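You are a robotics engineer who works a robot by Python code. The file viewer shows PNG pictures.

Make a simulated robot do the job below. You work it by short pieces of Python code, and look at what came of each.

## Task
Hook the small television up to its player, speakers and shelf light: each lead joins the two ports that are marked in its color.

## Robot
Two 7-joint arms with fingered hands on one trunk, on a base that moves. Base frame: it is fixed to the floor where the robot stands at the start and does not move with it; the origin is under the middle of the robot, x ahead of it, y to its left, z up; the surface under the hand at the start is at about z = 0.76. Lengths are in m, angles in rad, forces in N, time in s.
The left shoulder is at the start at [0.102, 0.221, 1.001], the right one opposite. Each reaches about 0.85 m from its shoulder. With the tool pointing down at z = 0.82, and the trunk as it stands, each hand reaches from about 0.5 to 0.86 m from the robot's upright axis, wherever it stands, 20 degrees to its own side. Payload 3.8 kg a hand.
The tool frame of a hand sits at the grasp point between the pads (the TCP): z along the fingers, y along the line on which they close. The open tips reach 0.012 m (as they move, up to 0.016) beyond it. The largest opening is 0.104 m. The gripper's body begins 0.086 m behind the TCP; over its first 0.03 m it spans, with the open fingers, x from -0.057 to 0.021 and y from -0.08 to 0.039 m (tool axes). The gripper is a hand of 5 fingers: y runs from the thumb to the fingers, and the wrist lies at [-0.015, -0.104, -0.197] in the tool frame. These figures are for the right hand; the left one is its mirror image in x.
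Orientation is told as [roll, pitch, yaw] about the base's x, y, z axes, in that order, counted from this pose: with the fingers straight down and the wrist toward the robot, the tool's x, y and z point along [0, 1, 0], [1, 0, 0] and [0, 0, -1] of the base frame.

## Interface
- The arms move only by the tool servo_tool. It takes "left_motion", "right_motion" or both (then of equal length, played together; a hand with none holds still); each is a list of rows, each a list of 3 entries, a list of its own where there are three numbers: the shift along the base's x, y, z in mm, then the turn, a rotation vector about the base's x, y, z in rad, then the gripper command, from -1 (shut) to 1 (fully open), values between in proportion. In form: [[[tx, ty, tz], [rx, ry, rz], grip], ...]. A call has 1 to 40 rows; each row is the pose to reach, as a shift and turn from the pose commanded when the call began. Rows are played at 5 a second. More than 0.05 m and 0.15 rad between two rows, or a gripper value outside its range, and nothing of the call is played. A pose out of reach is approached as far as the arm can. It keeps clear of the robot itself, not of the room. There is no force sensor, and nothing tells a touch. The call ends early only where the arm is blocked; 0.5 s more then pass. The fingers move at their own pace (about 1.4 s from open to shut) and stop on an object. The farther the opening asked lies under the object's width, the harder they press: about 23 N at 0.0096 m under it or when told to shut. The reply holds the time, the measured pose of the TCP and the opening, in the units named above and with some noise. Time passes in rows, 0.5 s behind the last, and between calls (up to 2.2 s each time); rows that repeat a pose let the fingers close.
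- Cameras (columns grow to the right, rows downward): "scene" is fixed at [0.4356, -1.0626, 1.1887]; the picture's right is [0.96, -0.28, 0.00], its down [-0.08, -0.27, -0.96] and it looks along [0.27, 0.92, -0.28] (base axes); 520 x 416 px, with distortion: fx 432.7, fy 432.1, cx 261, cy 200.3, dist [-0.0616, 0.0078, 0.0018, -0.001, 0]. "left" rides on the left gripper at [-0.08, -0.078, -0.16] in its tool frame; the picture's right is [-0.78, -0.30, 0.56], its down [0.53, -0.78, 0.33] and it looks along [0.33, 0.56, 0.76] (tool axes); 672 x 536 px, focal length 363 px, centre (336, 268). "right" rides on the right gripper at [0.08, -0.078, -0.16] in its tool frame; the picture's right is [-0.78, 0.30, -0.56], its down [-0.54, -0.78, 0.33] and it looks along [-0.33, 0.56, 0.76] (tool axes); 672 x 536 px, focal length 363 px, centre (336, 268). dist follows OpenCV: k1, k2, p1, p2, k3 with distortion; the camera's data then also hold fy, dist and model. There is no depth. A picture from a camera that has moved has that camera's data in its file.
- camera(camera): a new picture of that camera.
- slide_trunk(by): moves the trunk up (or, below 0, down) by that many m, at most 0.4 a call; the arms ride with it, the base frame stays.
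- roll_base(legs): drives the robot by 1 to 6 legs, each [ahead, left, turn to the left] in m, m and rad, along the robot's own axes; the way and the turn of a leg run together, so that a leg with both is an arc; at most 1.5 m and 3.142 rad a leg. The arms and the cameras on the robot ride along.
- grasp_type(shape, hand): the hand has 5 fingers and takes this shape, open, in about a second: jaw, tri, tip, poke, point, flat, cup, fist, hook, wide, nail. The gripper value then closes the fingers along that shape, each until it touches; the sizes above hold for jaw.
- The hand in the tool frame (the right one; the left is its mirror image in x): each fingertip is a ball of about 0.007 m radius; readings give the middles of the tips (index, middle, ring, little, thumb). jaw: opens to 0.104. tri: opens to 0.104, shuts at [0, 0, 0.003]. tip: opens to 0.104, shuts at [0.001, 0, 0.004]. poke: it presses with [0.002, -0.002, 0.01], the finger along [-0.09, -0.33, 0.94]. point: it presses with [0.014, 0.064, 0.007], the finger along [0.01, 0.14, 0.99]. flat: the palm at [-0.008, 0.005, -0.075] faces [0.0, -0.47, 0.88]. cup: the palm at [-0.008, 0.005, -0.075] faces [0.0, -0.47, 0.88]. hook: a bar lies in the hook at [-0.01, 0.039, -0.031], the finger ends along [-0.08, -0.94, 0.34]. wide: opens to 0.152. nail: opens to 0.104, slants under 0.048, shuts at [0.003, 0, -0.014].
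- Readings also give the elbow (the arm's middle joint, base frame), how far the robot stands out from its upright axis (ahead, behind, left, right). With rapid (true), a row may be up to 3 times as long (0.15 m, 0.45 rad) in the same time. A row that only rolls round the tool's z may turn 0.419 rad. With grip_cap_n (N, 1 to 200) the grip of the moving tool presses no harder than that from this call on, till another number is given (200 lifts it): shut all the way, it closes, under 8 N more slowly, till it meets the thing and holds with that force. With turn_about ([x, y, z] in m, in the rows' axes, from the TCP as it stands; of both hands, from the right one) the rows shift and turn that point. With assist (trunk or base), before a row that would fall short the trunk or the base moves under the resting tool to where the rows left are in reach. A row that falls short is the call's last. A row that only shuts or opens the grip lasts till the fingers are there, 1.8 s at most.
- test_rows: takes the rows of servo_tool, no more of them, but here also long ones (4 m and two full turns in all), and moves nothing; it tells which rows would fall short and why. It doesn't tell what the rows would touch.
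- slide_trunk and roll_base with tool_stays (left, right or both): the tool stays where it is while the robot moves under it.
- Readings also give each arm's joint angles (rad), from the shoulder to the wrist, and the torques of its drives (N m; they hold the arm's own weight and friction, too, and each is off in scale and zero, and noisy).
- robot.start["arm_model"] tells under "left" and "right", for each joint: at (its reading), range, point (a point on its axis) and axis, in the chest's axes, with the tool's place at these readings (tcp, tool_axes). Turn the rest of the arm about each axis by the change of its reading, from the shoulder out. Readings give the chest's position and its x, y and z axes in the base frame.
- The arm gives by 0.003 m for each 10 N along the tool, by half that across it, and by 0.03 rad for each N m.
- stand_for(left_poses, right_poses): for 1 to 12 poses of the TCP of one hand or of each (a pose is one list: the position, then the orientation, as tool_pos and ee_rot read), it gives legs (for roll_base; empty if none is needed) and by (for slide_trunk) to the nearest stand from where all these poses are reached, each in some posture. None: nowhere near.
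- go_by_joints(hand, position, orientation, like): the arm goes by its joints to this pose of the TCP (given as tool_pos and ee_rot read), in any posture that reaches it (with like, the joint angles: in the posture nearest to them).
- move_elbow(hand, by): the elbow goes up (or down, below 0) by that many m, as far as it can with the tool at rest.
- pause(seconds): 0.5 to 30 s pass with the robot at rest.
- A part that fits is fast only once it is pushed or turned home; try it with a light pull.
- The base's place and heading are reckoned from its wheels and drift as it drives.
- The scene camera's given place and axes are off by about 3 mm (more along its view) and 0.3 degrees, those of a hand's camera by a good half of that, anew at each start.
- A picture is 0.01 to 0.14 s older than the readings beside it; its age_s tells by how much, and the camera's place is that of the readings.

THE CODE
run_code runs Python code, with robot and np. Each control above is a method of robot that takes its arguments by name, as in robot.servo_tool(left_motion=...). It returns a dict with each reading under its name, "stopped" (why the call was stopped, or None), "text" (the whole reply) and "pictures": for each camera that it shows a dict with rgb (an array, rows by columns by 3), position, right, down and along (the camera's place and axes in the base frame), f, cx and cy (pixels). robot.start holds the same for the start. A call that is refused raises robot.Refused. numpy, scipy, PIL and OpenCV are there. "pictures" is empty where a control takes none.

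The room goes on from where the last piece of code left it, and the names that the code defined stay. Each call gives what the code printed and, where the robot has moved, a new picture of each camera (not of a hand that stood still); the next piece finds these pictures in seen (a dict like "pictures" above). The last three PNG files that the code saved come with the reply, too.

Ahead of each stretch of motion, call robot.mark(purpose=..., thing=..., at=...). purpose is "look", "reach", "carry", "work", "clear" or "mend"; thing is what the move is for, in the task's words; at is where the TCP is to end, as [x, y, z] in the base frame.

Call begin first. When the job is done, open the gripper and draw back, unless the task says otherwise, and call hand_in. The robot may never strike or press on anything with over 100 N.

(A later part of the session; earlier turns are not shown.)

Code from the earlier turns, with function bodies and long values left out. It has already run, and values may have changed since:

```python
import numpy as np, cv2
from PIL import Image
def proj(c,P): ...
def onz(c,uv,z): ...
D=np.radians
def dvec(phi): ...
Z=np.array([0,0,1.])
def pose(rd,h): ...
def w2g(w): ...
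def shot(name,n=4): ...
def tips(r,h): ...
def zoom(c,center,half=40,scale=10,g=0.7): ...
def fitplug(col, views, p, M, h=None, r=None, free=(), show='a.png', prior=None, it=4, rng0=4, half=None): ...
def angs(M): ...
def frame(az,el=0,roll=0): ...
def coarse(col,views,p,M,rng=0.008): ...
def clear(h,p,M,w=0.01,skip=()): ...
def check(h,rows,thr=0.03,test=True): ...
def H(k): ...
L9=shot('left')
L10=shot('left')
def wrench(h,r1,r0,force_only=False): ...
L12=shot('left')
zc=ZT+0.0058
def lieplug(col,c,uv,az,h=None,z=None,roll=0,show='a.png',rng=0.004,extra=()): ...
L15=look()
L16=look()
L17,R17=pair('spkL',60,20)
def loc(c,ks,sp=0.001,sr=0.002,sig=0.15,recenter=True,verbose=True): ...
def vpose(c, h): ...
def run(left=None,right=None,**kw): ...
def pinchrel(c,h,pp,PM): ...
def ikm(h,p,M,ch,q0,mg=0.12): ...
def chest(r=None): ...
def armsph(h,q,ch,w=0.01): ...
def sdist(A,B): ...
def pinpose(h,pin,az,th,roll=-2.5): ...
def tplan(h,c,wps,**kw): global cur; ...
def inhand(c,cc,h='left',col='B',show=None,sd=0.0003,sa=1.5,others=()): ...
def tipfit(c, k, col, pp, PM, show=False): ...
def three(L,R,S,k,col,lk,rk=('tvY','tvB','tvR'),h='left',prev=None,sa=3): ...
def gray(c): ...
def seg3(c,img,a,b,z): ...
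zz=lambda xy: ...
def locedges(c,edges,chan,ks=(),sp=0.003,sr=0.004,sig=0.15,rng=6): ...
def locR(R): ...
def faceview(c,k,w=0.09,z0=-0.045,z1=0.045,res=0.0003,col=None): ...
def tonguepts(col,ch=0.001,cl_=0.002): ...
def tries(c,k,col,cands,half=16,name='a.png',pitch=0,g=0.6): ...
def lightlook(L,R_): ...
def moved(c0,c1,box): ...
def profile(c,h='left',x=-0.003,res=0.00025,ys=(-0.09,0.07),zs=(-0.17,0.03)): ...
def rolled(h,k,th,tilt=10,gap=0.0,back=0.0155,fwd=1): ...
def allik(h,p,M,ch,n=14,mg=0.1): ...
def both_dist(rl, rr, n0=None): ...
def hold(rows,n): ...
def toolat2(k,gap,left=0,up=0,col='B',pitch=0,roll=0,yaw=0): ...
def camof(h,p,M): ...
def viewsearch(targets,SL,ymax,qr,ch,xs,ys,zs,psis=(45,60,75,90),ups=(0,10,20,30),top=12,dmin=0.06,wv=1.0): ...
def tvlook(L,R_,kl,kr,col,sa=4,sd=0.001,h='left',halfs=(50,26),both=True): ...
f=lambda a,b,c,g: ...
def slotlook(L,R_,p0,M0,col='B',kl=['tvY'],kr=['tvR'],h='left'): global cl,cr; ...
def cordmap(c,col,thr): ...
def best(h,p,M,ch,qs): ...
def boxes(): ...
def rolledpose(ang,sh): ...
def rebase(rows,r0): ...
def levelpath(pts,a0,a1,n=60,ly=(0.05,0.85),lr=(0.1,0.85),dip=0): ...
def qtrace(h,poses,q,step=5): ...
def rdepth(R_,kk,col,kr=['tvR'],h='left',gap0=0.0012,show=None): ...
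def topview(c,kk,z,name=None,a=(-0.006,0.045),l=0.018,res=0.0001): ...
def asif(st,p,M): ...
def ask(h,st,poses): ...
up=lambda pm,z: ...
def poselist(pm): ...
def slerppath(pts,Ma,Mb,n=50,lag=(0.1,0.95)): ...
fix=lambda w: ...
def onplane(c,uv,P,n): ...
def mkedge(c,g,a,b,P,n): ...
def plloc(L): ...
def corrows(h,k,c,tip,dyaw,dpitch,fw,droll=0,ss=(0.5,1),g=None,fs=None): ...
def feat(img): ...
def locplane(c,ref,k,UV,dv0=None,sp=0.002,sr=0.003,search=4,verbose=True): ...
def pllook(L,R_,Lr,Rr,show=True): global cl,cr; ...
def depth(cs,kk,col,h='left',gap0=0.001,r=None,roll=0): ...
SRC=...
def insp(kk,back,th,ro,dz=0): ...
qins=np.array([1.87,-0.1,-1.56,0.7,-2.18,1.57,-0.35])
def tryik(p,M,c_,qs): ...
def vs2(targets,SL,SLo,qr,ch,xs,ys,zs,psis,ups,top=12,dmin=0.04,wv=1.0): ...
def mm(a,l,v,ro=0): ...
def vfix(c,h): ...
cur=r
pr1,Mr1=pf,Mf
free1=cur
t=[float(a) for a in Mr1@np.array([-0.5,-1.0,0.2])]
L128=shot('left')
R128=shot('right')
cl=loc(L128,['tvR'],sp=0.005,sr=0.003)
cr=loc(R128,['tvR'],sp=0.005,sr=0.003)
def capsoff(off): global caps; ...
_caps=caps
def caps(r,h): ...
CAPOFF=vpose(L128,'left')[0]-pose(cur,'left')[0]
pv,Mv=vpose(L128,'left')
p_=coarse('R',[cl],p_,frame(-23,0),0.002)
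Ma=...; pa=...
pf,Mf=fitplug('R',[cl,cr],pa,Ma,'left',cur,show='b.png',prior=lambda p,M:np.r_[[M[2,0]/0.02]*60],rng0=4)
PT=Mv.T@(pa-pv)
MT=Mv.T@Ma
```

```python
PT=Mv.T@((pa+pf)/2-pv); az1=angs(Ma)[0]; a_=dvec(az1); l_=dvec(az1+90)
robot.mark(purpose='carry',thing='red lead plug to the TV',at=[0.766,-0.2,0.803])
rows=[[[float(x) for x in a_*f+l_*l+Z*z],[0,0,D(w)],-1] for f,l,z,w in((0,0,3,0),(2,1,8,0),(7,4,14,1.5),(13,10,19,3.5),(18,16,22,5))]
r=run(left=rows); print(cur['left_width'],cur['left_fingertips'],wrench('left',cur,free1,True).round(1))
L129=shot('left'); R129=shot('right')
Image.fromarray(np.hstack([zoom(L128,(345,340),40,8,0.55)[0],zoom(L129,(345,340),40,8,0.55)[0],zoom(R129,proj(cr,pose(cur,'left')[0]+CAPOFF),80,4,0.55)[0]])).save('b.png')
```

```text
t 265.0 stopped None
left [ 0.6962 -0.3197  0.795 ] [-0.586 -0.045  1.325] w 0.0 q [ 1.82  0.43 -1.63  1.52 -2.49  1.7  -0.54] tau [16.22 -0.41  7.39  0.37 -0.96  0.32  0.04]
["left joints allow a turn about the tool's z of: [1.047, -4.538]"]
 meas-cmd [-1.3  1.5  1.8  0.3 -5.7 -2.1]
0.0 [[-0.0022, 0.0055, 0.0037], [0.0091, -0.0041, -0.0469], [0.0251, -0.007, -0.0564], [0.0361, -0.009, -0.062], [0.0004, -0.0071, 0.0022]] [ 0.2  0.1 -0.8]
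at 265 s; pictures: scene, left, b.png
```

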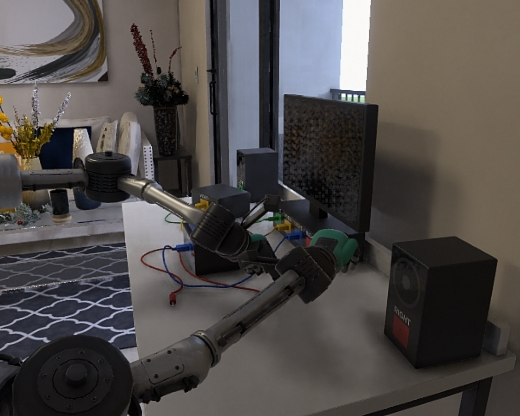

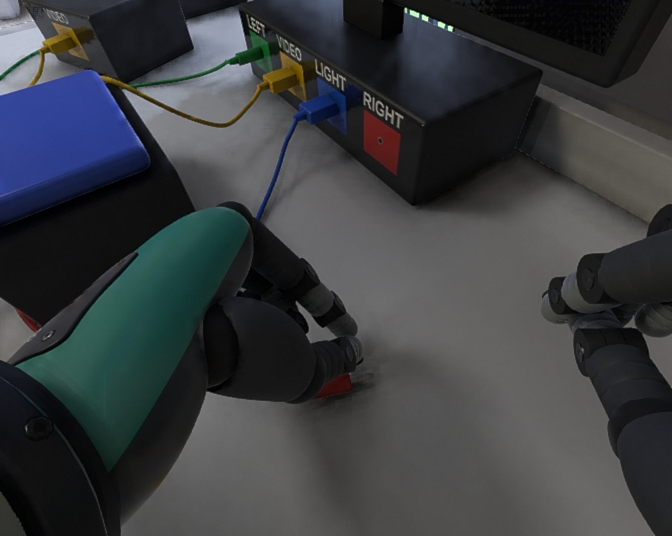

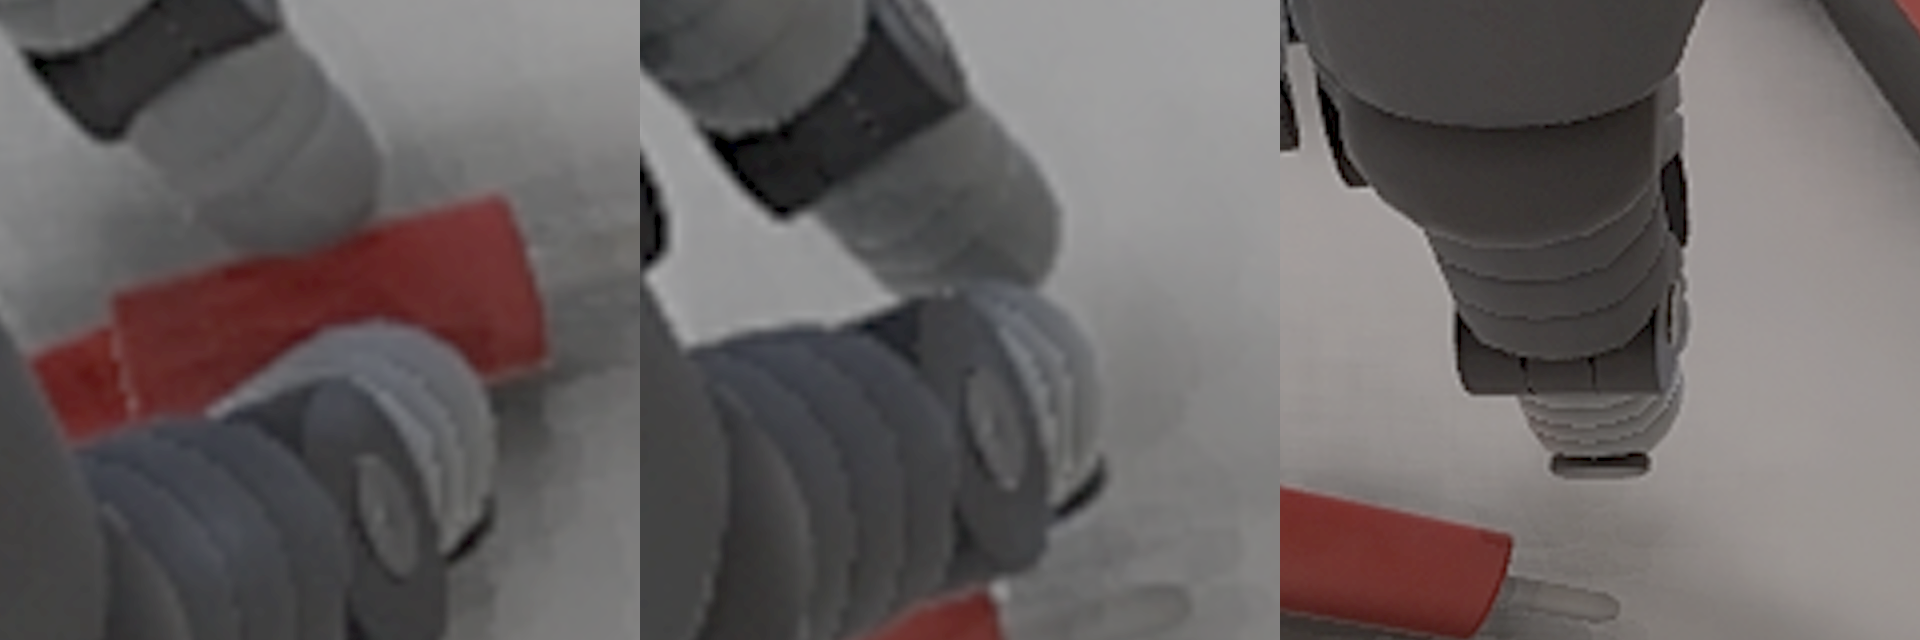

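```python
for i in list(range(1,46))+list(range(119,130)):
    c=globals().get('L%d'%i)
    if isinstance(c,dict) and 'cur' in c:
        r_=c['cur']; f_=np.array(r_['left_fingertips']); T_=tips(r_,'left')
        print(i,r_['clock'],r_['left_shape'],'w',r_['left_width'],'idx',(f_[0]*1000).round(1),'th',(f_[4]*1000).round(1),'mid z',f_[1,2],'tips z',T_[[0,4],2].round(4),'rot',r_['left_ee_rot'])
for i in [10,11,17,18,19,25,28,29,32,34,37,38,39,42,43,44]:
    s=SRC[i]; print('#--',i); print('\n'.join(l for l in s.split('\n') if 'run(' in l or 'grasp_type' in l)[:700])
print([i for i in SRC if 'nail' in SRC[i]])
```

```text
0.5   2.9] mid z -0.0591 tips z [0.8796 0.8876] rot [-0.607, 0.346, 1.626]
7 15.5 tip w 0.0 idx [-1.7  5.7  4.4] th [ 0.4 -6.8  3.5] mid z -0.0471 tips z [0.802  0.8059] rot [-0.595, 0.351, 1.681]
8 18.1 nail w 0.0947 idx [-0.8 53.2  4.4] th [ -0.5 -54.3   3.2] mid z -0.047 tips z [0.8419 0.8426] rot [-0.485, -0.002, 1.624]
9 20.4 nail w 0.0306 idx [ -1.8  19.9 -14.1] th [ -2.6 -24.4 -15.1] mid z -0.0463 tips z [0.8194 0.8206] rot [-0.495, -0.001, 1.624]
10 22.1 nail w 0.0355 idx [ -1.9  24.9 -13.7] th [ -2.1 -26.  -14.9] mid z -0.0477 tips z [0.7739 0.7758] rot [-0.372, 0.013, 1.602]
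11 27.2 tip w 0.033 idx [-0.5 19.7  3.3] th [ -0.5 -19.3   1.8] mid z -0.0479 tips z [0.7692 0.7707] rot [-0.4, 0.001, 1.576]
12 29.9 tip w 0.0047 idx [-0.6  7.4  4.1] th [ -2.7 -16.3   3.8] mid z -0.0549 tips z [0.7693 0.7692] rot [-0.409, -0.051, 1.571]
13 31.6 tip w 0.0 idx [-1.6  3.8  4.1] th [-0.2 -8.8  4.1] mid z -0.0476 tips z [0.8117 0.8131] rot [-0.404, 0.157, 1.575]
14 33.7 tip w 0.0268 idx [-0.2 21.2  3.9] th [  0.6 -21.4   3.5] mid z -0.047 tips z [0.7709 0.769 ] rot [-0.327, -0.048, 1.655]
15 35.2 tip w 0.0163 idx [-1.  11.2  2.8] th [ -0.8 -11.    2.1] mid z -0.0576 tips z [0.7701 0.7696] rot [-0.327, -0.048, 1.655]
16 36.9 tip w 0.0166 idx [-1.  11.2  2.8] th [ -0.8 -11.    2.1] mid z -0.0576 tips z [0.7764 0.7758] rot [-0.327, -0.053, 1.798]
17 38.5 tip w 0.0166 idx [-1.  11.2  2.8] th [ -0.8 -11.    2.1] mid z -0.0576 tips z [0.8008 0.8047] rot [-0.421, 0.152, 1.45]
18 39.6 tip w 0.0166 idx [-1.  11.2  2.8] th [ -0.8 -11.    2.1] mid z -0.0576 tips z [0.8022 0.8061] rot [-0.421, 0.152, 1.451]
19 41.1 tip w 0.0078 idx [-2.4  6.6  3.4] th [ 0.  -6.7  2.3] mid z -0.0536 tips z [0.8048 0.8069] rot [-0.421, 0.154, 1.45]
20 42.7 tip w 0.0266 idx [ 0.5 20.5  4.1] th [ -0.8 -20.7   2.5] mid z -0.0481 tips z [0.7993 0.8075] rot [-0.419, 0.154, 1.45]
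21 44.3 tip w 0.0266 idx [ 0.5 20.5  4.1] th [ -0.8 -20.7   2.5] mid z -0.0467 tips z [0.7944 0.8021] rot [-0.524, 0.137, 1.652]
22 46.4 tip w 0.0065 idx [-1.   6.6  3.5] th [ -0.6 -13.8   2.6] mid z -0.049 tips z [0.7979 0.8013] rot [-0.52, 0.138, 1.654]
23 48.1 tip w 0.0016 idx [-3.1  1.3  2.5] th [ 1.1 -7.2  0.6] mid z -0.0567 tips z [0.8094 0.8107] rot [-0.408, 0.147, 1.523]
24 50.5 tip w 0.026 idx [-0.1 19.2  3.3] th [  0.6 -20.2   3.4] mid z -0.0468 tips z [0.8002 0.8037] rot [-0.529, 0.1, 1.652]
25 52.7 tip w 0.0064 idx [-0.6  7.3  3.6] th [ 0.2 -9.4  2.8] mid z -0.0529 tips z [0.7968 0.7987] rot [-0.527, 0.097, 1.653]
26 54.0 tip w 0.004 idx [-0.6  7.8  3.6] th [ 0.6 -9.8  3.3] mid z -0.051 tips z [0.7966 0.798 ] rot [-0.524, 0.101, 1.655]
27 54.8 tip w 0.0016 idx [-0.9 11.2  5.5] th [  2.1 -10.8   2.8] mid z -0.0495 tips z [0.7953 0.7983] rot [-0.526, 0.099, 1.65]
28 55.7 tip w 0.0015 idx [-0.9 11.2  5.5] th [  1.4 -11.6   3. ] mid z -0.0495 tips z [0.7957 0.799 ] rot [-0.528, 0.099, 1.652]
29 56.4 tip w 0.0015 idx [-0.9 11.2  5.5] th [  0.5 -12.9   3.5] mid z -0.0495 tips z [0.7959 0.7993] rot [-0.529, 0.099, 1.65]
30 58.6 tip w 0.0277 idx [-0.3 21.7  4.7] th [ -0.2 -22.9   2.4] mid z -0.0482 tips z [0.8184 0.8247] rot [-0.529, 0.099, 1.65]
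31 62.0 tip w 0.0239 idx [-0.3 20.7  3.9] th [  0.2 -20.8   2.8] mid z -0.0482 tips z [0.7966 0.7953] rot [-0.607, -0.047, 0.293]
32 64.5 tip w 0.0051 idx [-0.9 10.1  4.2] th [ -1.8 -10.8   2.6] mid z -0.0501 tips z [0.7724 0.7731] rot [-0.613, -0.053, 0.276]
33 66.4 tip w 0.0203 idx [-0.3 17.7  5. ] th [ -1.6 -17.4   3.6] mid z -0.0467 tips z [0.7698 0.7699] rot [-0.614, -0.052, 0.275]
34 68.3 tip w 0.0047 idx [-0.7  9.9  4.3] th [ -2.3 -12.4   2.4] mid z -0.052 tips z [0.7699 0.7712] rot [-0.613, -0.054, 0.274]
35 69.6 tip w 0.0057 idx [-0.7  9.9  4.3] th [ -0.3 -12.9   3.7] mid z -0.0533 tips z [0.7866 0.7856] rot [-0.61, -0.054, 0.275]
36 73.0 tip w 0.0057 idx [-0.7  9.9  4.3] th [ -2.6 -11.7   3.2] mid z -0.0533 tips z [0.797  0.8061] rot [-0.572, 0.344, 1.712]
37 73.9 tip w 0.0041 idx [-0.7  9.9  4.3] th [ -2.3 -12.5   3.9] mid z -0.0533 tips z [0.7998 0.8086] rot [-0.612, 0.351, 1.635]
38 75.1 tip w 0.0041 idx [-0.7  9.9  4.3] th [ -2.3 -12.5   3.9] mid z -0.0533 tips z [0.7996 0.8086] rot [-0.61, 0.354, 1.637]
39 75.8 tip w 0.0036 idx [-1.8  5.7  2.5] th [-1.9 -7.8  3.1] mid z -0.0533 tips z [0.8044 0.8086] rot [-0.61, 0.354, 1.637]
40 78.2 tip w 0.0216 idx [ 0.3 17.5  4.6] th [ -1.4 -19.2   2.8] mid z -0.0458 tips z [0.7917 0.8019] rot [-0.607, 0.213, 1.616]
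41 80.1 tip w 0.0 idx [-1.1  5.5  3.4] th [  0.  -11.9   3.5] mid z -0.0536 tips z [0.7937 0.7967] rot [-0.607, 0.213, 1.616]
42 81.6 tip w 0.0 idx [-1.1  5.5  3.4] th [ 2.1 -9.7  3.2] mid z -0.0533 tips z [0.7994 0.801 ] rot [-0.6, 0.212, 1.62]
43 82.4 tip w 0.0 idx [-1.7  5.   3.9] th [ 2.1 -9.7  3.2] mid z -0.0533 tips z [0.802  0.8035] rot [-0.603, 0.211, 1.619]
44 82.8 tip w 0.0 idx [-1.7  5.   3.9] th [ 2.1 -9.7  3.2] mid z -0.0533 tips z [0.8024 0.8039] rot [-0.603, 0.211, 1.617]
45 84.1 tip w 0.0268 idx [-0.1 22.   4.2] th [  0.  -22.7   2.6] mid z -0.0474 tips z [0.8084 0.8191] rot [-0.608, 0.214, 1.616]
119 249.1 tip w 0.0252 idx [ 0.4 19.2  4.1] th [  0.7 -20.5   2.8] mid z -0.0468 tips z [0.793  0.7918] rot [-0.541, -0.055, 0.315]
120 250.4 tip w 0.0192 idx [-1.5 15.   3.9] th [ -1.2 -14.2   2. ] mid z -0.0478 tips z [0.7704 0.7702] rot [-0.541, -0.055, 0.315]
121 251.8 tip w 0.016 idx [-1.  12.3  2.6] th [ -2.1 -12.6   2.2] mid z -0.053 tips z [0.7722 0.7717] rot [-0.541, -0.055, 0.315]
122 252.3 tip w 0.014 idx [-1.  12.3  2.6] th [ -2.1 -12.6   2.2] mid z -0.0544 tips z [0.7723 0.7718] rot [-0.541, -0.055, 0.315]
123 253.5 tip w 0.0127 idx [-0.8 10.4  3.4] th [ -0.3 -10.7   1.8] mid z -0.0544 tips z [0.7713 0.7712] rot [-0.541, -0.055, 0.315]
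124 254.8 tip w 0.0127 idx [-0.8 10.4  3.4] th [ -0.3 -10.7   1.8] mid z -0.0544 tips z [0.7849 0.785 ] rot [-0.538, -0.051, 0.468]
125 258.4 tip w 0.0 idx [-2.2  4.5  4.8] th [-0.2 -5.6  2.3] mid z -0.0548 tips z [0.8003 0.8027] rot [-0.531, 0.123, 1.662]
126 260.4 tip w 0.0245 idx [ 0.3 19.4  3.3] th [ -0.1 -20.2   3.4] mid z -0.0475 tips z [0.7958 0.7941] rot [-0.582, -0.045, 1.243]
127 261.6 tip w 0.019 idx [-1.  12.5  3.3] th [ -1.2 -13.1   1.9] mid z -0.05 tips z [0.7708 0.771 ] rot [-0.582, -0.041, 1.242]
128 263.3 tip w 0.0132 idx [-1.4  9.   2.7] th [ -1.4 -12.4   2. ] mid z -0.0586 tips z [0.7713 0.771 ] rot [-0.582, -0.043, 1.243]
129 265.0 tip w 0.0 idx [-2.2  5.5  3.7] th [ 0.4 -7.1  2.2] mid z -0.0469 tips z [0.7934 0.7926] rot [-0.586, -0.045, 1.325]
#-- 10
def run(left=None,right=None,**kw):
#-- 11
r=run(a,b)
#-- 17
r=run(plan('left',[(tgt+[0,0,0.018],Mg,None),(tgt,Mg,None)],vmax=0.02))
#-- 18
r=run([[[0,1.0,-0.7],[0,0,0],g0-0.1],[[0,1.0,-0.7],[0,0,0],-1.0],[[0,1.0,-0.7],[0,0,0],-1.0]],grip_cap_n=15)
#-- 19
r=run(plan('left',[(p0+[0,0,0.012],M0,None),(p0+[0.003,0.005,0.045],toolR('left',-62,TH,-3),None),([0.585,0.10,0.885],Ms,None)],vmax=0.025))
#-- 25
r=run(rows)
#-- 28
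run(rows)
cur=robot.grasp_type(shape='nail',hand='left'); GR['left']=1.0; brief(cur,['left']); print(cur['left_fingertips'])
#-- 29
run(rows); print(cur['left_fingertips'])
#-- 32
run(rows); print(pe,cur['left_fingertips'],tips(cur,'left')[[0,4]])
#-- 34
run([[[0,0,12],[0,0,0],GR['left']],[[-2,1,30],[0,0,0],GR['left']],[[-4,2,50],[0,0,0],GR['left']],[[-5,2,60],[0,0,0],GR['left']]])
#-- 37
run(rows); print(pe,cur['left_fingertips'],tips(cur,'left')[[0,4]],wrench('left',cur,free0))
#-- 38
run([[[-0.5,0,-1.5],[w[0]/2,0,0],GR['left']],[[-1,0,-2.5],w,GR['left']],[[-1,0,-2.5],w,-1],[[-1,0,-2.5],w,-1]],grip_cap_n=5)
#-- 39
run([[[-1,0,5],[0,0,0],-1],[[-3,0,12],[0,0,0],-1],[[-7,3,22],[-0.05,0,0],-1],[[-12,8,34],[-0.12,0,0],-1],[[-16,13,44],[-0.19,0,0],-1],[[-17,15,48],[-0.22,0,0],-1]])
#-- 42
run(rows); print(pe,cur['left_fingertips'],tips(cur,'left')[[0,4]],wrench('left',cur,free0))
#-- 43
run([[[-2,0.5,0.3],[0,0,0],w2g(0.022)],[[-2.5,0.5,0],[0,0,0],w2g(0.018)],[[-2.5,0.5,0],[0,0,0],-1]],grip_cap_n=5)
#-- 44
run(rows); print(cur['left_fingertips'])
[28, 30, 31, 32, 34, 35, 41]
at 265 s; pictures: none, as the robot has not moved
```

```python
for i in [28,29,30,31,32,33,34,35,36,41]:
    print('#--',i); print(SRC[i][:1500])
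a=[zoom(c,(330,330),70,4,0.6)[0] for c in (L9,L10,L12,L15,L16,L17)]; Image.fromarray(np.vstack([np.hstack(a[:3]),np.hstack(a[3:])])).save('a.png')
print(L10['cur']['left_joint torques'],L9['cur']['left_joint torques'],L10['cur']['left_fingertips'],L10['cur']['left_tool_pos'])
```

```text
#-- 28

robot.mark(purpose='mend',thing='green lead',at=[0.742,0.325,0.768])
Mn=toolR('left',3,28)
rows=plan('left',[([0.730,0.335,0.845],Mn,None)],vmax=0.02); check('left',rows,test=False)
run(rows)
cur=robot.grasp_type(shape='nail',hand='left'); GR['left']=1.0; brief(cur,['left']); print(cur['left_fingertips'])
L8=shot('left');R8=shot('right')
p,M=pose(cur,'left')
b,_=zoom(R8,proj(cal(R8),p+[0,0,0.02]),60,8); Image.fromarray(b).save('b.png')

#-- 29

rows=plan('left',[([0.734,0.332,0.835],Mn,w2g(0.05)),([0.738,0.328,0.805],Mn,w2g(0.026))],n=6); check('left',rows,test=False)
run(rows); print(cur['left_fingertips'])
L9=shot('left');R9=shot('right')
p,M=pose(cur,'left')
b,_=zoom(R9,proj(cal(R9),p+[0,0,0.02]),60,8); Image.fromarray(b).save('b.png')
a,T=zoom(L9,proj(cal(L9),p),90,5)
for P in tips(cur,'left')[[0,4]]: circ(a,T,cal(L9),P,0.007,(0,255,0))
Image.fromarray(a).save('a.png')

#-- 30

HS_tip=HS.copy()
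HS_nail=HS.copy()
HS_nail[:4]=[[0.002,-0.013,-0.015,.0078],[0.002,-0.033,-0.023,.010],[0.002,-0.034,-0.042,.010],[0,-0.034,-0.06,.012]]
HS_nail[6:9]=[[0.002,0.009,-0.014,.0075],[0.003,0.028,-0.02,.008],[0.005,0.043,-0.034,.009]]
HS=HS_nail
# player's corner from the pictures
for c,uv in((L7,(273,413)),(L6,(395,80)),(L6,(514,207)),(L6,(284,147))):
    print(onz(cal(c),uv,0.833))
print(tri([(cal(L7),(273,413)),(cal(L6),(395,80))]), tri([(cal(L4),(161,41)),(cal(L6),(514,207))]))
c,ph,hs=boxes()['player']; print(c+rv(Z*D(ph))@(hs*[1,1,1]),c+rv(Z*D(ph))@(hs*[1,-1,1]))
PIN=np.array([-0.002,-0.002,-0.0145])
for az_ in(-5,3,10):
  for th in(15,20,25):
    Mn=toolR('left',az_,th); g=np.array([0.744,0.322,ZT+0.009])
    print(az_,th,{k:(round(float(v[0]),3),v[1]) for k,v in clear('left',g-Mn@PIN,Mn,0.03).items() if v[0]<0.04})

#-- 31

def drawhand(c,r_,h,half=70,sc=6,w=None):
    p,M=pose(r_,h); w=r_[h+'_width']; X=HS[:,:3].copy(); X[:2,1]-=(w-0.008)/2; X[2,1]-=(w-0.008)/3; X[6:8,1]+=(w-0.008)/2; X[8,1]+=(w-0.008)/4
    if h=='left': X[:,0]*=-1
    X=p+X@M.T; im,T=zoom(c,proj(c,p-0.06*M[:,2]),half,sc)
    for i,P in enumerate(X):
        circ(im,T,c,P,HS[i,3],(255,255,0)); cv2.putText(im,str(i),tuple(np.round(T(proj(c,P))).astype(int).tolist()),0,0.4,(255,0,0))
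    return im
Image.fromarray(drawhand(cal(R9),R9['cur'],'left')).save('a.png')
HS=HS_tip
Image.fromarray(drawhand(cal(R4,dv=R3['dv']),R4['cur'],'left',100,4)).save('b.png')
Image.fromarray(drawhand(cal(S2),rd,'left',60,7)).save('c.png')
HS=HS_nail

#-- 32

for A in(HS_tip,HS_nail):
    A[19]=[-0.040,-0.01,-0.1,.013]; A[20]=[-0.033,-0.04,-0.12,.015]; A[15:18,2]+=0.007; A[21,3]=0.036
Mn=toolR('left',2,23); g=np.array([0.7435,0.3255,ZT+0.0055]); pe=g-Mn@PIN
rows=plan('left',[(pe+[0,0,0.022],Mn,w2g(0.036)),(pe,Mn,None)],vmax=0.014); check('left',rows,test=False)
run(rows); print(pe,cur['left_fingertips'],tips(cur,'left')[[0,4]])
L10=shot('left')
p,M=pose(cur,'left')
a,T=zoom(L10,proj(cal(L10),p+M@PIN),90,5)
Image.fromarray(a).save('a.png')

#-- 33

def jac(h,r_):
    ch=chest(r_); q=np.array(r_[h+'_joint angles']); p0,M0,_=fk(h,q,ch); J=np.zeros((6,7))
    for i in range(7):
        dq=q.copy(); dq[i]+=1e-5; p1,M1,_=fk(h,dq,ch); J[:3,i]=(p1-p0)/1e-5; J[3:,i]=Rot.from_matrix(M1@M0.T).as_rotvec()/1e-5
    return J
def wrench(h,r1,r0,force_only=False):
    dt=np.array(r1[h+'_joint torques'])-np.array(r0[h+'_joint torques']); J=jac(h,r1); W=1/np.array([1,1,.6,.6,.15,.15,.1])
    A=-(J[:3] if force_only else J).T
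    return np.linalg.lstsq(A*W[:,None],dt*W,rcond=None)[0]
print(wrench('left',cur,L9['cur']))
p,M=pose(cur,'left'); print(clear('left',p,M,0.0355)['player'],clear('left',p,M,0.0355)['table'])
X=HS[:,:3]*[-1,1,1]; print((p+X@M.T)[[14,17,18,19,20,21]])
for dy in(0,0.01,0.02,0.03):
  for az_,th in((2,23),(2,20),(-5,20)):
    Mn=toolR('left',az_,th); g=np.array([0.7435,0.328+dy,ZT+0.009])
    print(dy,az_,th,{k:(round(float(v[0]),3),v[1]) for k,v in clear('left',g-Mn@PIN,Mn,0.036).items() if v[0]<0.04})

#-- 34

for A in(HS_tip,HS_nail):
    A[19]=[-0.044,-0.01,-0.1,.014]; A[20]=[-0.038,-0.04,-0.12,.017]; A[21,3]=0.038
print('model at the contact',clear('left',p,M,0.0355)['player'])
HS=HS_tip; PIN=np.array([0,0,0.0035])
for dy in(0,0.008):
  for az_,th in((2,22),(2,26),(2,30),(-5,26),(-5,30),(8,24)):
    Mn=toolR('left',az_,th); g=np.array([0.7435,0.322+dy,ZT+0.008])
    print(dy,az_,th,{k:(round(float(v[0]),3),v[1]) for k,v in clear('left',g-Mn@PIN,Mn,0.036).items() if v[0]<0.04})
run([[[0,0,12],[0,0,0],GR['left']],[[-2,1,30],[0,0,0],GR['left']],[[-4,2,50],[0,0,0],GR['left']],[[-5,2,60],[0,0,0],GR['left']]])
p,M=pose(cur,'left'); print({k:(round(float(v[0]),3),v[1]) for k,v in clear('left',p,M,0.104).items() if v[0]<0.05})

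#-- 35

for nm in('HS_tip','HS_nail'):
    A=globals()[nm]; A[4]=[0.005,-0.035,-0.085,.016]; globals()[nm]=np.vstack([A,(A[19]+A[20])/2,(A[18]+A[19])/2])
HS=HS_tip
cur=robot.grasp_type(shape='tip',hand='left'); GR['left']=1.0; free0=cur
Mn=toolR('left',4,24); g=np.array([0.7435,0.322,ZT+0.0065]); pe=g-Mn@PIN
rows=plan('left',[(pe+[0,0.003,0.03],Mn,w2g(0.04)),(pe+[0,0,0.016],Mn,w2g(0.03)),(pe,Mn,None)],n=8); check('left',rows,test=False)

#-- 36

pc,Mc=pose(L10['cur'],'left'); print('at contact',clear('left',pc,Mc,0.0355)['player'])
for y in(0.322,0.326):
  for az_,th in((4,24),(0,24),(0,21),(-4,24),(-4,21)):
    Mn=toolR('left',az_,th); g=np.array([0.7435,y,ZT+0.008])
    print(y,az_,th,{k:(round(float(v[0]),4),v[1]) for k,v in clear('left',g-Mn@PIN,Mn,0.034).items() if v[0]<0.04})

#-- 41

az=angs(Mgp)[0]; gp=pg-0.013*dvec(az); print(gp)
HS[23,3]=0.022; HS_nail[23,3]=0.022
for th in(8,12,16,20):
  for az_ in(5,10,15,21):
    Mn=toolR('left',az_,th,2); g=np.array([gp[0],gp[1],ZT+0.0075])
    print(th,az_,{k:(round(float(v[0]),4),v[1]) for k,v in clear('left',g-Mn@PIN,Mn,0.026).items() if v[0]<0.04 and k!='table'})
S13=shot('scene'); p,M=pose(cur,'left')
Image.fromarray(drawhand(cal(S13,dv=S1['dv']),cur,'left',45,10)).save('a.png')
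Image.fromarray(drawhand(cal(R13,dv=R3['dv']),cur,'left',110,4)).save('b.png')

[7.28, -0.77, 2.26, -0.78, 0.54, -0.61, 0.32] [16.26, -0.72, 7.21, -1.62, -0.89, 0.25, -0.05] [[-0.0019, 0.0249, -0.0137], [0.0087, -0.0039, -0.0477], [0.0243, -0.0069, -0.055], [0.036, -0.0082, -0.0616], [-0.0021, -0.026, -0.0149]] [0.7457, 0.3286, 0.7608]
at 265 s; pictures: a.png
```

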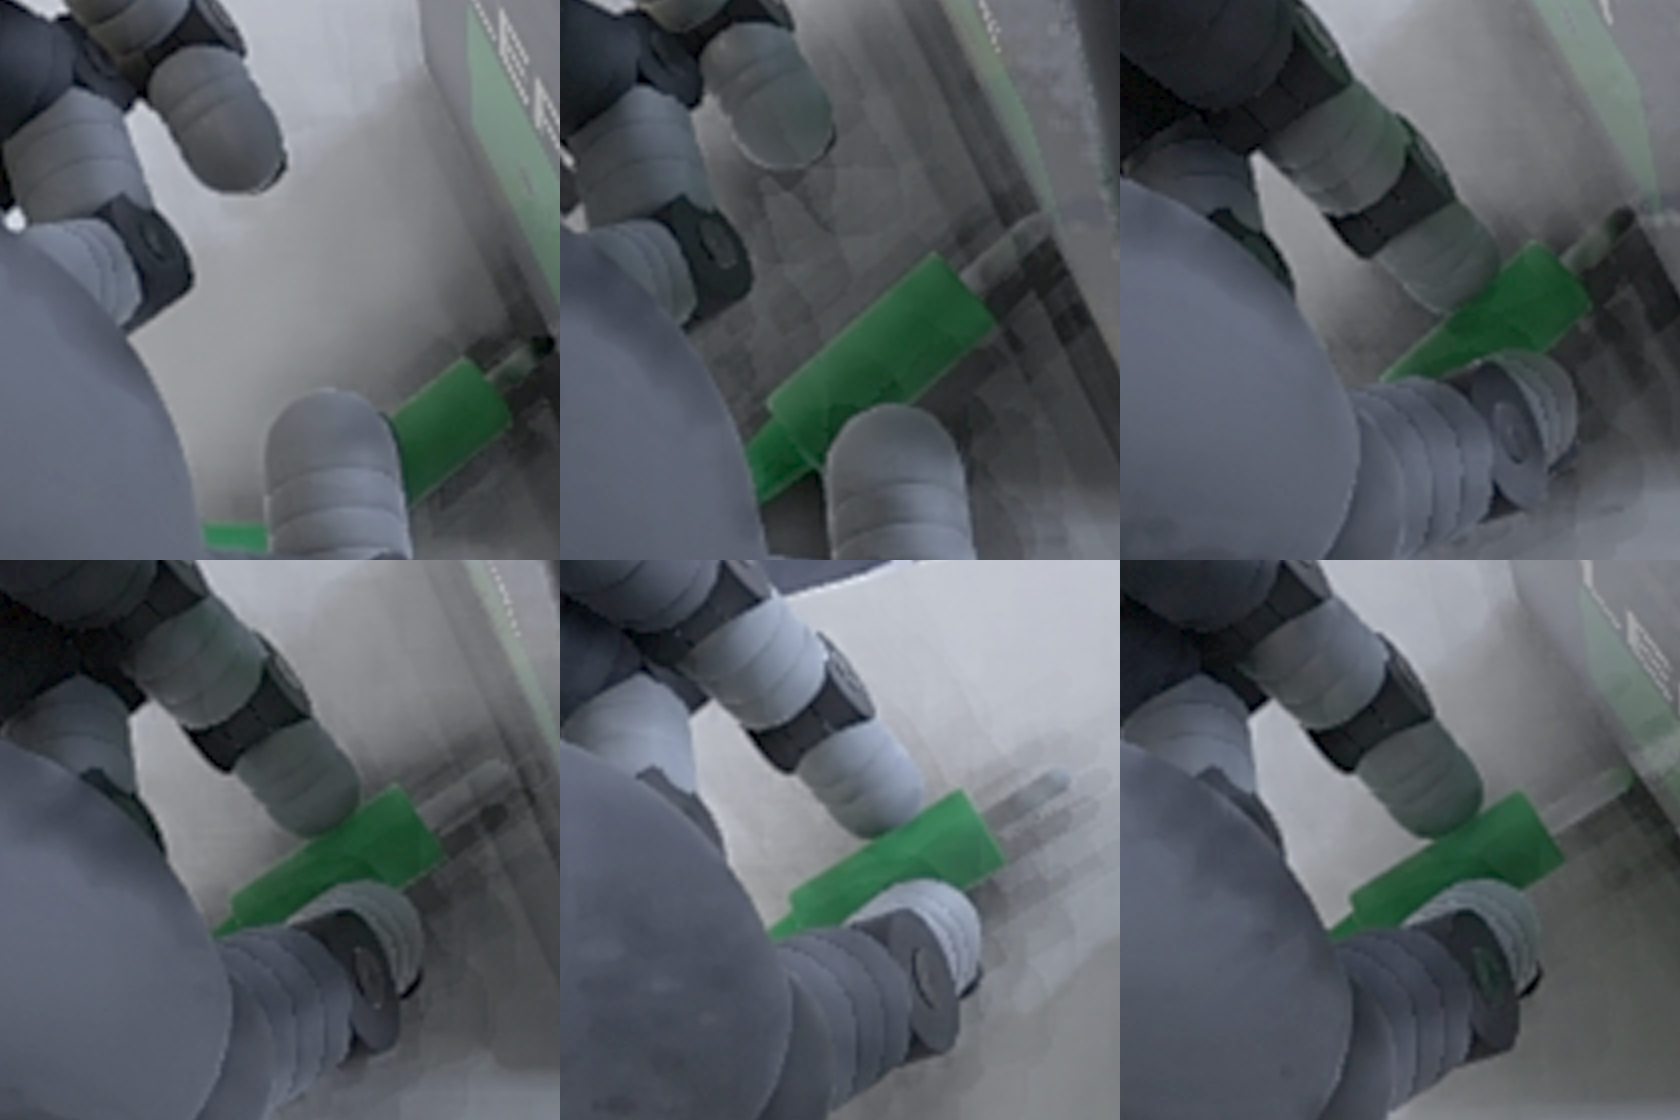

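```python
cl=loc(L129,['tvR'],sp=0.005,sr=0.003); cr=loc(R129,['tvR'],sp=0.005,sr=0.003)
q0=proj(cr,pose(cur,'left')[0]+CAPOFF); x0,y0=np.round(q0-80)
tipx=(x0+(1617-1280)/4,y0+608/4); bod=(x0+(1390-1280)/4,y0+565/4)
A_=onz(cr,bod,zc); B_=onz(cr,tipx,zc); az_=np.degrees(np.arctan2(*(B_-A_)[[1,0]])); print(A_,B_,az_)
pf,Mf=lieplug('R',R129,bod,az_,None,show='a.png',rng=0.004,z=0.7660); az1=angs(Mf)[0]
for z_ in(0.766,0.7675):
    pf,Mf=fitplug('R',[cr],pf,Mf,None,None,show=None,prior=lambda p,M:np.r_[[(p[2]-z_)/0.0003]*60,[M[2,0]/0.02]*60],rng0=3)
pf,Mf=fitplug('R',[cl,cr],pf,Mf,'left',cur,show='b.png',prior=lambda p,M:np.r_[[M[2,0]/0.02]*60],rng0=4)
ch=chest(); qr=np.array(cur['right_joint angles']); ql=np.array(cur['left_joint angles'])
for th,ro in((20,1),(23,1)):
    pk1,Mk1=pinpose('left',pf-dvec(az1)*0.015+Z*0.001,az1,th,ro); q,e=ikm('left',pk1-CAPOFF,Mk1,ch,ql,0.05)
    print(th,ro,round(e,4),q.round(2),round(sdist(armsph('left',q,ch,0.022)[0],armsph('right',qr,ch,0.01)[0]),3))
    pi_,Mi_=insp('tvR',0.026,th,-7); q,e=ikm('left',pi_-CAPOFF,Mi_,ch,qins,0.05); print('  at the port',round(e,4),q.round(2),{a:(round(float(b[0]),3),b[1]) for a,b in clear('left',pi_,Mi_,0.022).items() if b[0]<0.05},camof('left',pi_,Mi_)['position'].round(3))
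```

```text
left dv [-0.7  7.2 -5.8  1.1  0.7  0.9] res [ 0.04  0.02  0.02 -0.08 -0.05 -0.06 -0.03  0.03] e [np.float64(0.03)]
right dv [-0.4  3.2 -8.6  0.5  0.2 -0.4] res [-0.07  0.02 -0.06  0.01  0.01 -0.02 -0.01 -0.  ] e [np.float64(0.03)]
[ 0.6774 -0.3373  0.7675] [ 0.6989 -0.3452  0.7675] -19.99343706005685
plug [ 0.6871 -0.3399  0.766 ] az -18.9 el -0.2 roll 0.3 n [236] med res 0.11 px sd mm [0.06 0.1  0.06] deg [1.2 0.2 0.4] {}
plug [ 0.6871 -0.3399  0.766 ] az -19.0 el -0.2 roll 0.4 n [236] med res 0.11 px sd mm [0.06 0.1  0.06] deg [1.  0.2 0.4] {}
plug [ 0.6863 -0.3412  0.7675] az -19.6 el -0.2 roll 0.6 n [237] med res 0.13 px sd mm [0.06 0.09 0.06] deg [1.  0.2 0.3] {}
plug [ 0.6874 -0.3394  0.7658] az -19.8 el -0.1 roll 0.6 n [68, 142] med res 0.03 px sd mm [0.06 0.07 0.08] deg [0.9 0.2 0.3] {}
20 1 0.0 [ 1.83  0.38 -1.63  1.44 -2.32  1.71 -0.74] -0.003
  at the port 0.0 [ 1.9   0.22 -1.59  0.62 -2.17  1.53 -0.96] {'light': (0.046, 18), 'tvbase': (0.017, 6), 'screen': (0.03, 23), 'table': (0.029, 6), 'lighttop': (0.049, 18)} [ 0.799 -0.258  0.989]
23 1 0.0 [ 1.82  0.41 -1.63  1.49 -2.36  1.7  -0.69] 0.002
  at the port 0.0 [ 1.89  0.28 -1.6   0.74 -2.19  1.53 -0.88] {'light': (0.042, 18), 'tvbase': (0.017, 6), 'screen': (0.039, 23), 'table': (0.029, 6), 'lighttop': (0.044, 26)} [ 0.79  -0.258  0.99 ]
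at 265 s; pictures: a.png, b.png
```

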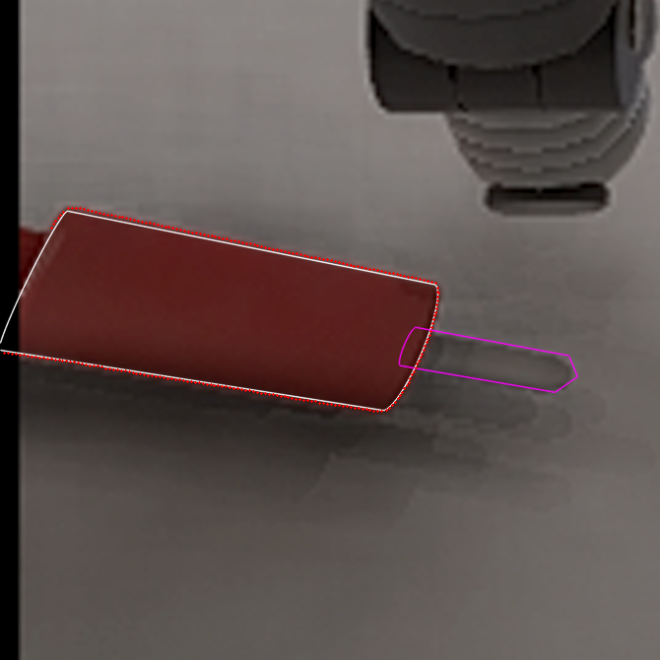

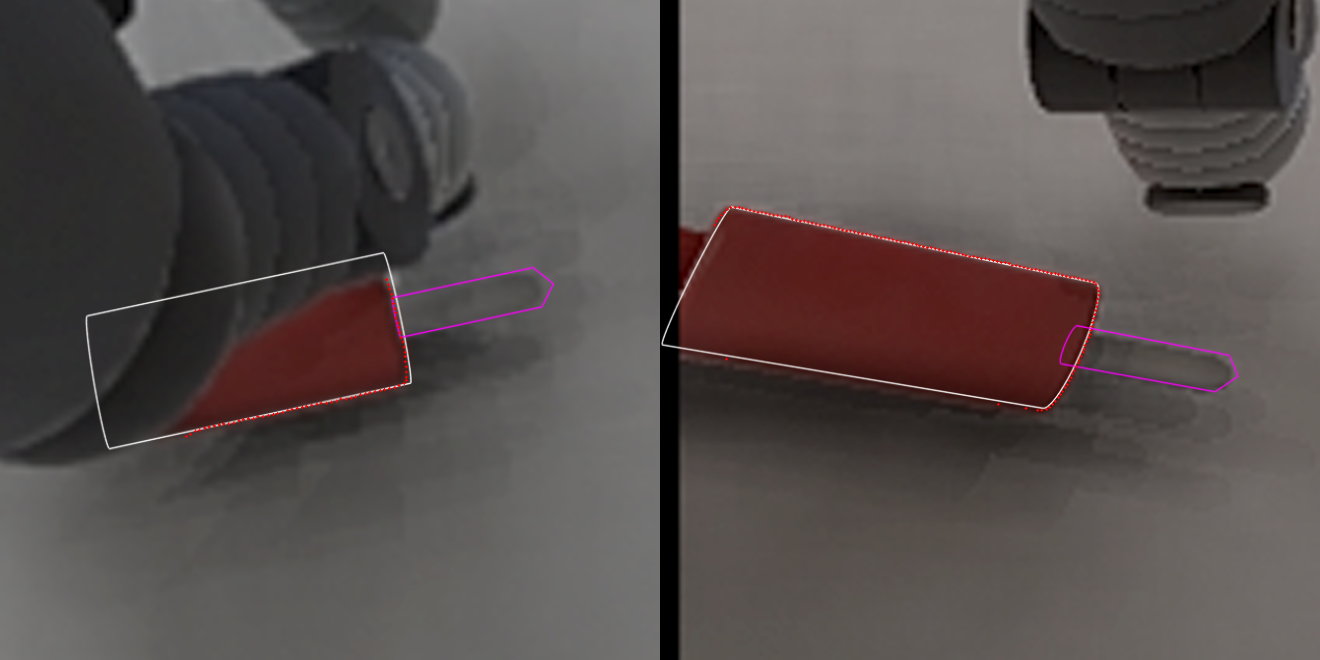

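```python
pr1,Mr1=pf,Mf; az1=angs(Mr1)[0]
pk1,Mk1=pinpose('left',pr1-dvec(az1)*0.015+Z*0.002,az1,23,1.5)
fl=vfix(L129,'left')
rl=tplan('left',L129,[fl(pk1+Z*0.02,Mk1,w2g(0.024))],n=4)
for r_,g in zip(rl,(0.012,0.02,0.024,0.024)): r_[2]=w2g(g)
rr=[[[-16*s_,-36*s_,0],[0,0,0],-1] for s_ in(0.3,0.7,0.95,1)]
check('right',rr,thr=0.07,test=False); both_dist(rl,rr)
t=robot.test_rows(left_motion=rl,right_motion=rr)['text'].split('\n')[:-1]; print(t)
if 'every row' in t[0]:
    robot.mark(purpose='mend',thing='red lead plug that slipped from the pinch',at=[float(a) for a in pk1])
    r=run(left=rl,right=rr); print(cur['left_width'],cur['left_fingertips'])
    L130=shot('left'); R130=shot('right')
    cl=loc(L130,['tvR'],sp=0.005,sr=0.003); cr=loc(R130,['tvR'],sp=0.005,sr=0.003)
    CAPOFF=vpose(L130,'left')[0]-pose(cur,'left')[0]; print(CAPOFF)
    pf,Mf=fitplug('R',[cl,cr],pr1,Mr1,'left',cur,show='a.png',prior=lambda p,M:np.r_[[M[2,0]/0.02]*60],rng0=4); pinchrel(L130,'left',pf,Mf); print(vpose(L130,'left')[0])
```

```text
4 rows; clearance {'spkR': (0.0434, 'part', 18, 'row', 3), 'table': (0.0543, 'part', 0, 'row', 3)}
arm distance [0.02 0.03 0.03 0.04]
end q [ 1.86  0.42 -1.62  1.51 -2.34  1.71 -0.72] [ 1.48  0.46 -1.12  1.2   1.77 -0.39 -0.66]
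['every row is in reach', 'left fingertips at the last pose, as now bent (base frame): [[0.683, -0.326, 0.789], [0.652, -0.325, 0.831], [0.633, -0.322, 0.833], [0.621, -0.32, 0.835], [0.677, -0.337, 0.789]]']
t 266.3 stopped None
left [ 0.6779 -0.3296  0.7909] [-0.397 -0.029  1.223] w 0.0248 q [ 1.85  0.41 -1.6   1.5  -2.36  1.72 -0.73] tau [15.72 -0.67  7.64 -0.85 -0.87  0.29  0.07]
right [ 0.756  -0.4198  0.8349] [ 0.003 -0.696  0.868] w 0.0 q [ 1.52  0.46 -1.18  1.19  1.83 -0.37 -0.67] tau [17.19  0.38  9.37  3.44  0.42  0.83 -0.16]
["left joints allow a turn about the tool's z of: [2.094, -4.538]", "right joints allow a turn about the tool's z of: [0.0, -0.873]"]
 meas-cmd [-0.7  0.8 -1.   3.9 -1.6 -3. ]
 meas-cmd [-0.4 -0.6  1.4  2.3  0.5 -3.2]
0.0248 [[0.0001, 0.0183, 0.004], [0.0091, -0.0041, -0.0469], [0.0248, -0.0072, -0.0558], [0.0359, -0.0082, -0.0621], [-0.0006, -0.0196, 0.0022]]
left dv [-1.2  7.4 -4.3  0.5  0.3  0.5] res [ 0.    0.   -0.04 -0.01 -0.01 -0.04  0.02 -0.03] e [np.float64(0.02)]
right dv [-1.7  3.8 -8.8  0.3  0.7  0. ] res [-0.05 -0.   -0.03  0.01 -0.   -0.01 -0.02 -0.02] e [np.float64(0.03)]
[-0.0052 -0.0055 -0.0005]
plug [ 0.687  -0.339   0.7649] az -20.1 el 0.0 roll 0.6 n [99, 90] med res 0.05 px sd mm [0.06 0.08 0.11] deg [0.9 0.2 0.2] {}
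pinch in the plug frame [-13.5  -0.9  22.2] tips [[-13.4, 17.4, 22.1], [-13.4, -20.5, 23.3]]
[ 0.6727 -0.3351  0.7904]
at 266 s; pictures: scene, right, left, a.png
```

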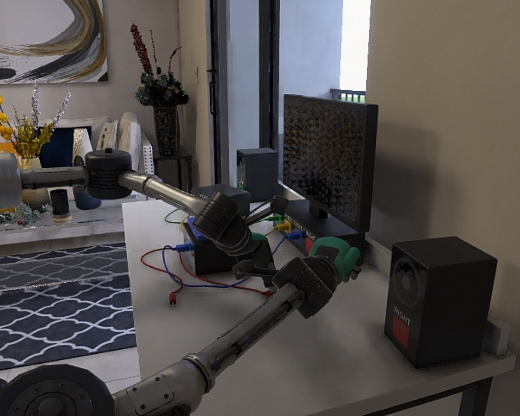

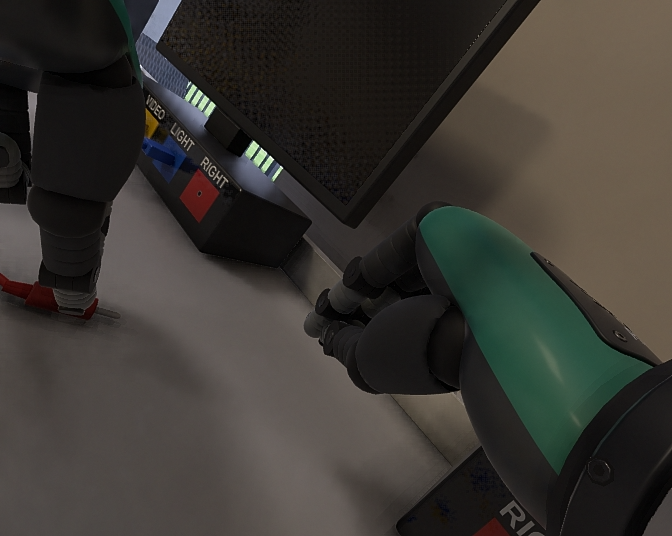

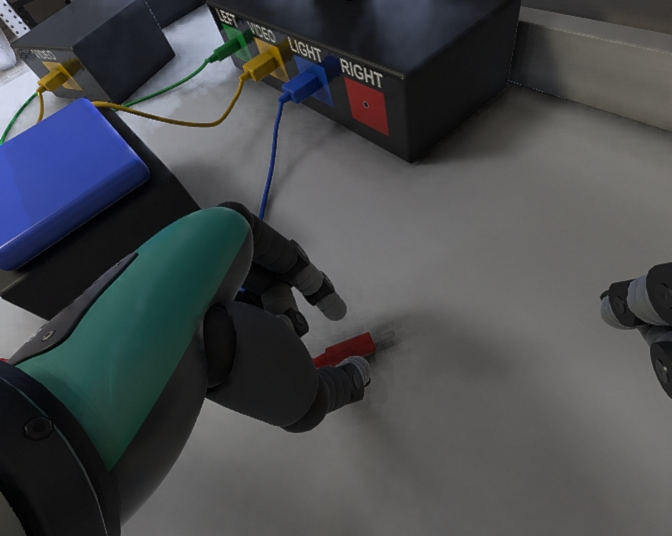

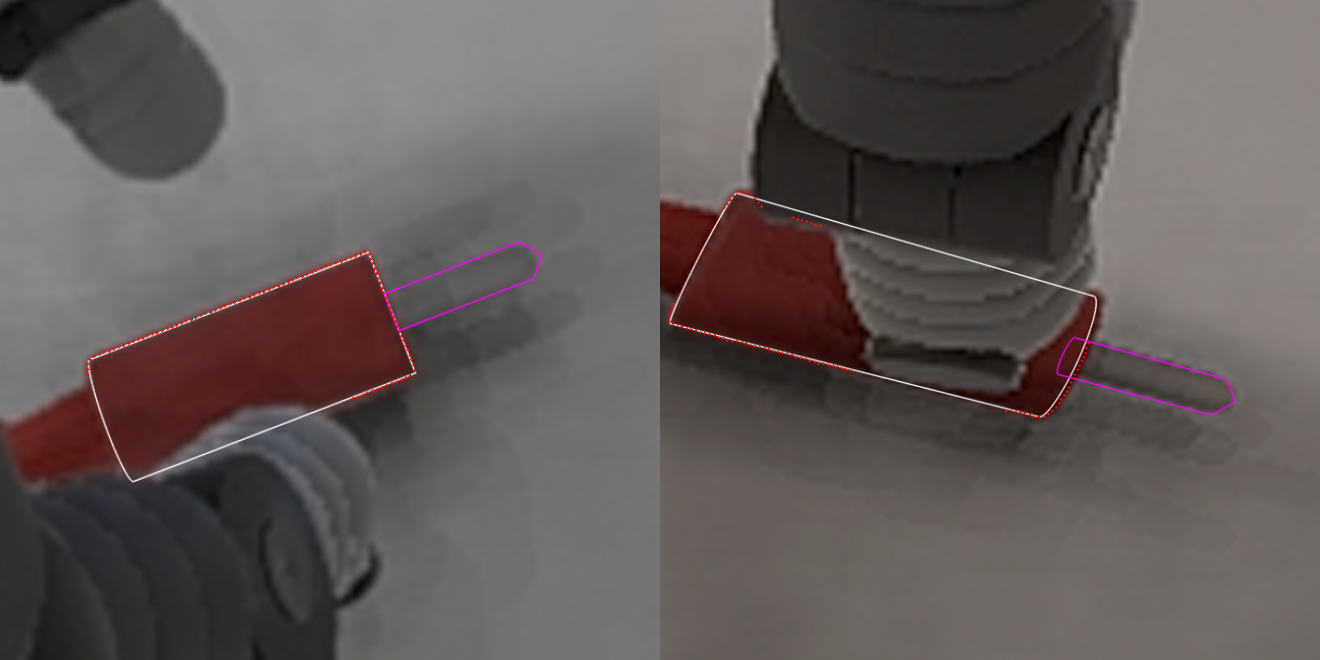

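```python
pr1,Mr1=pf,frame(angs(Mf)[0],0); az1=angs(Mr1)[0]
t=Mr1@np.array([-1.2,1.2,0]); free1=cur; g0=w2g(0.0205)
rows=[[[float(t[0]*s_),float(t[1]*s_),-z],[0,0,0],g0] for s_,z in((0.5,8),(1,16),(1,21),(1,24))]
r=run(left=rows); print(cur['left_fingertips'],wrench('left',cur,free1,True).round(1))
L131=shot('left'); R131=shot('right')
cl=loc(L131,['tvR'],sp=0.005,sr=0.003); cr=loc(R131,['tvR'],sp=0.005,sr=0.003)
pf,Mf=fitplug('R',[cl,cr],pr1,Mr1,'left',cur,show='a.png',prior=lambda p,M:np.r_[[M[2,0]/0.02]*60],rng0=5); pinchrel(L131,'left',pf,Mf); print(vpose(L131,'left')[0])
Image.fromarray(np.hstack([zoom(L131,(345,340),40,10,0.55)[0],zoom(R131,(70,310),66,6,0.55)[0][:,:][np.r_[0:792,[791]*8]]])).save('b.png')
```

```text
t 267.5 stopped None
left [ 0.6772 -0.3259  0.7716] [-0.402 -0.03   1.225] w 0.0195 q [ 1.82  0.42 -1.62  1.5  -2.38  1.7  -0.71] tau [11.86 -1.43  5.93  0.9   0.39 -0.28 -0.18]
["left joints allow a turn about the tool's z of: [2.443, -4.538]"]
 meas-cmd [-0.7  3.   3.7  3.1 -6.6 -1.2]
[[0.0001, 0.0184, 0.0043], [0.0075, -0.0038, -0.0471], [0.0248, -0.0072, -0.0558], [0.0359, -0.0082, -0.0621], [0.0001, -0.0142, 0.0028]] [1.5 3.  6. ]
left dv [-1.7  6.7 -5.3  0.6  0.2  0.4] res [-0.01  0.02 -0.03  0.01 -0.02 -0.04 -0.   -0.03] e [np.float64(0.03)]
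right dv [ 0.2  2.9 -9.8  0.1  0.5 -0.3] res [-0.08  0.01 -0.04 -0.01  0.02 -0.03 -0.02 -0.  ] e [np.float64(0.03)]
plug [ 0.6873 -0.3389  0.7661] az -20.7 el 0.0 roll 0.1 n [112, 55] med res 0.07 px sd mm [0.06 0.09 0.11] deg [0.9 0.2 0.3] {}
pinch in the plug frame [-15.7   1.5   2.3] tips [[-15.8, 19.9, 2.1], [-15.9, -12.7, 2.5]]
[ 0.6718 -0.3316  0.7716]
at 268 s; pictures: scene, left, a.png, b.png
```

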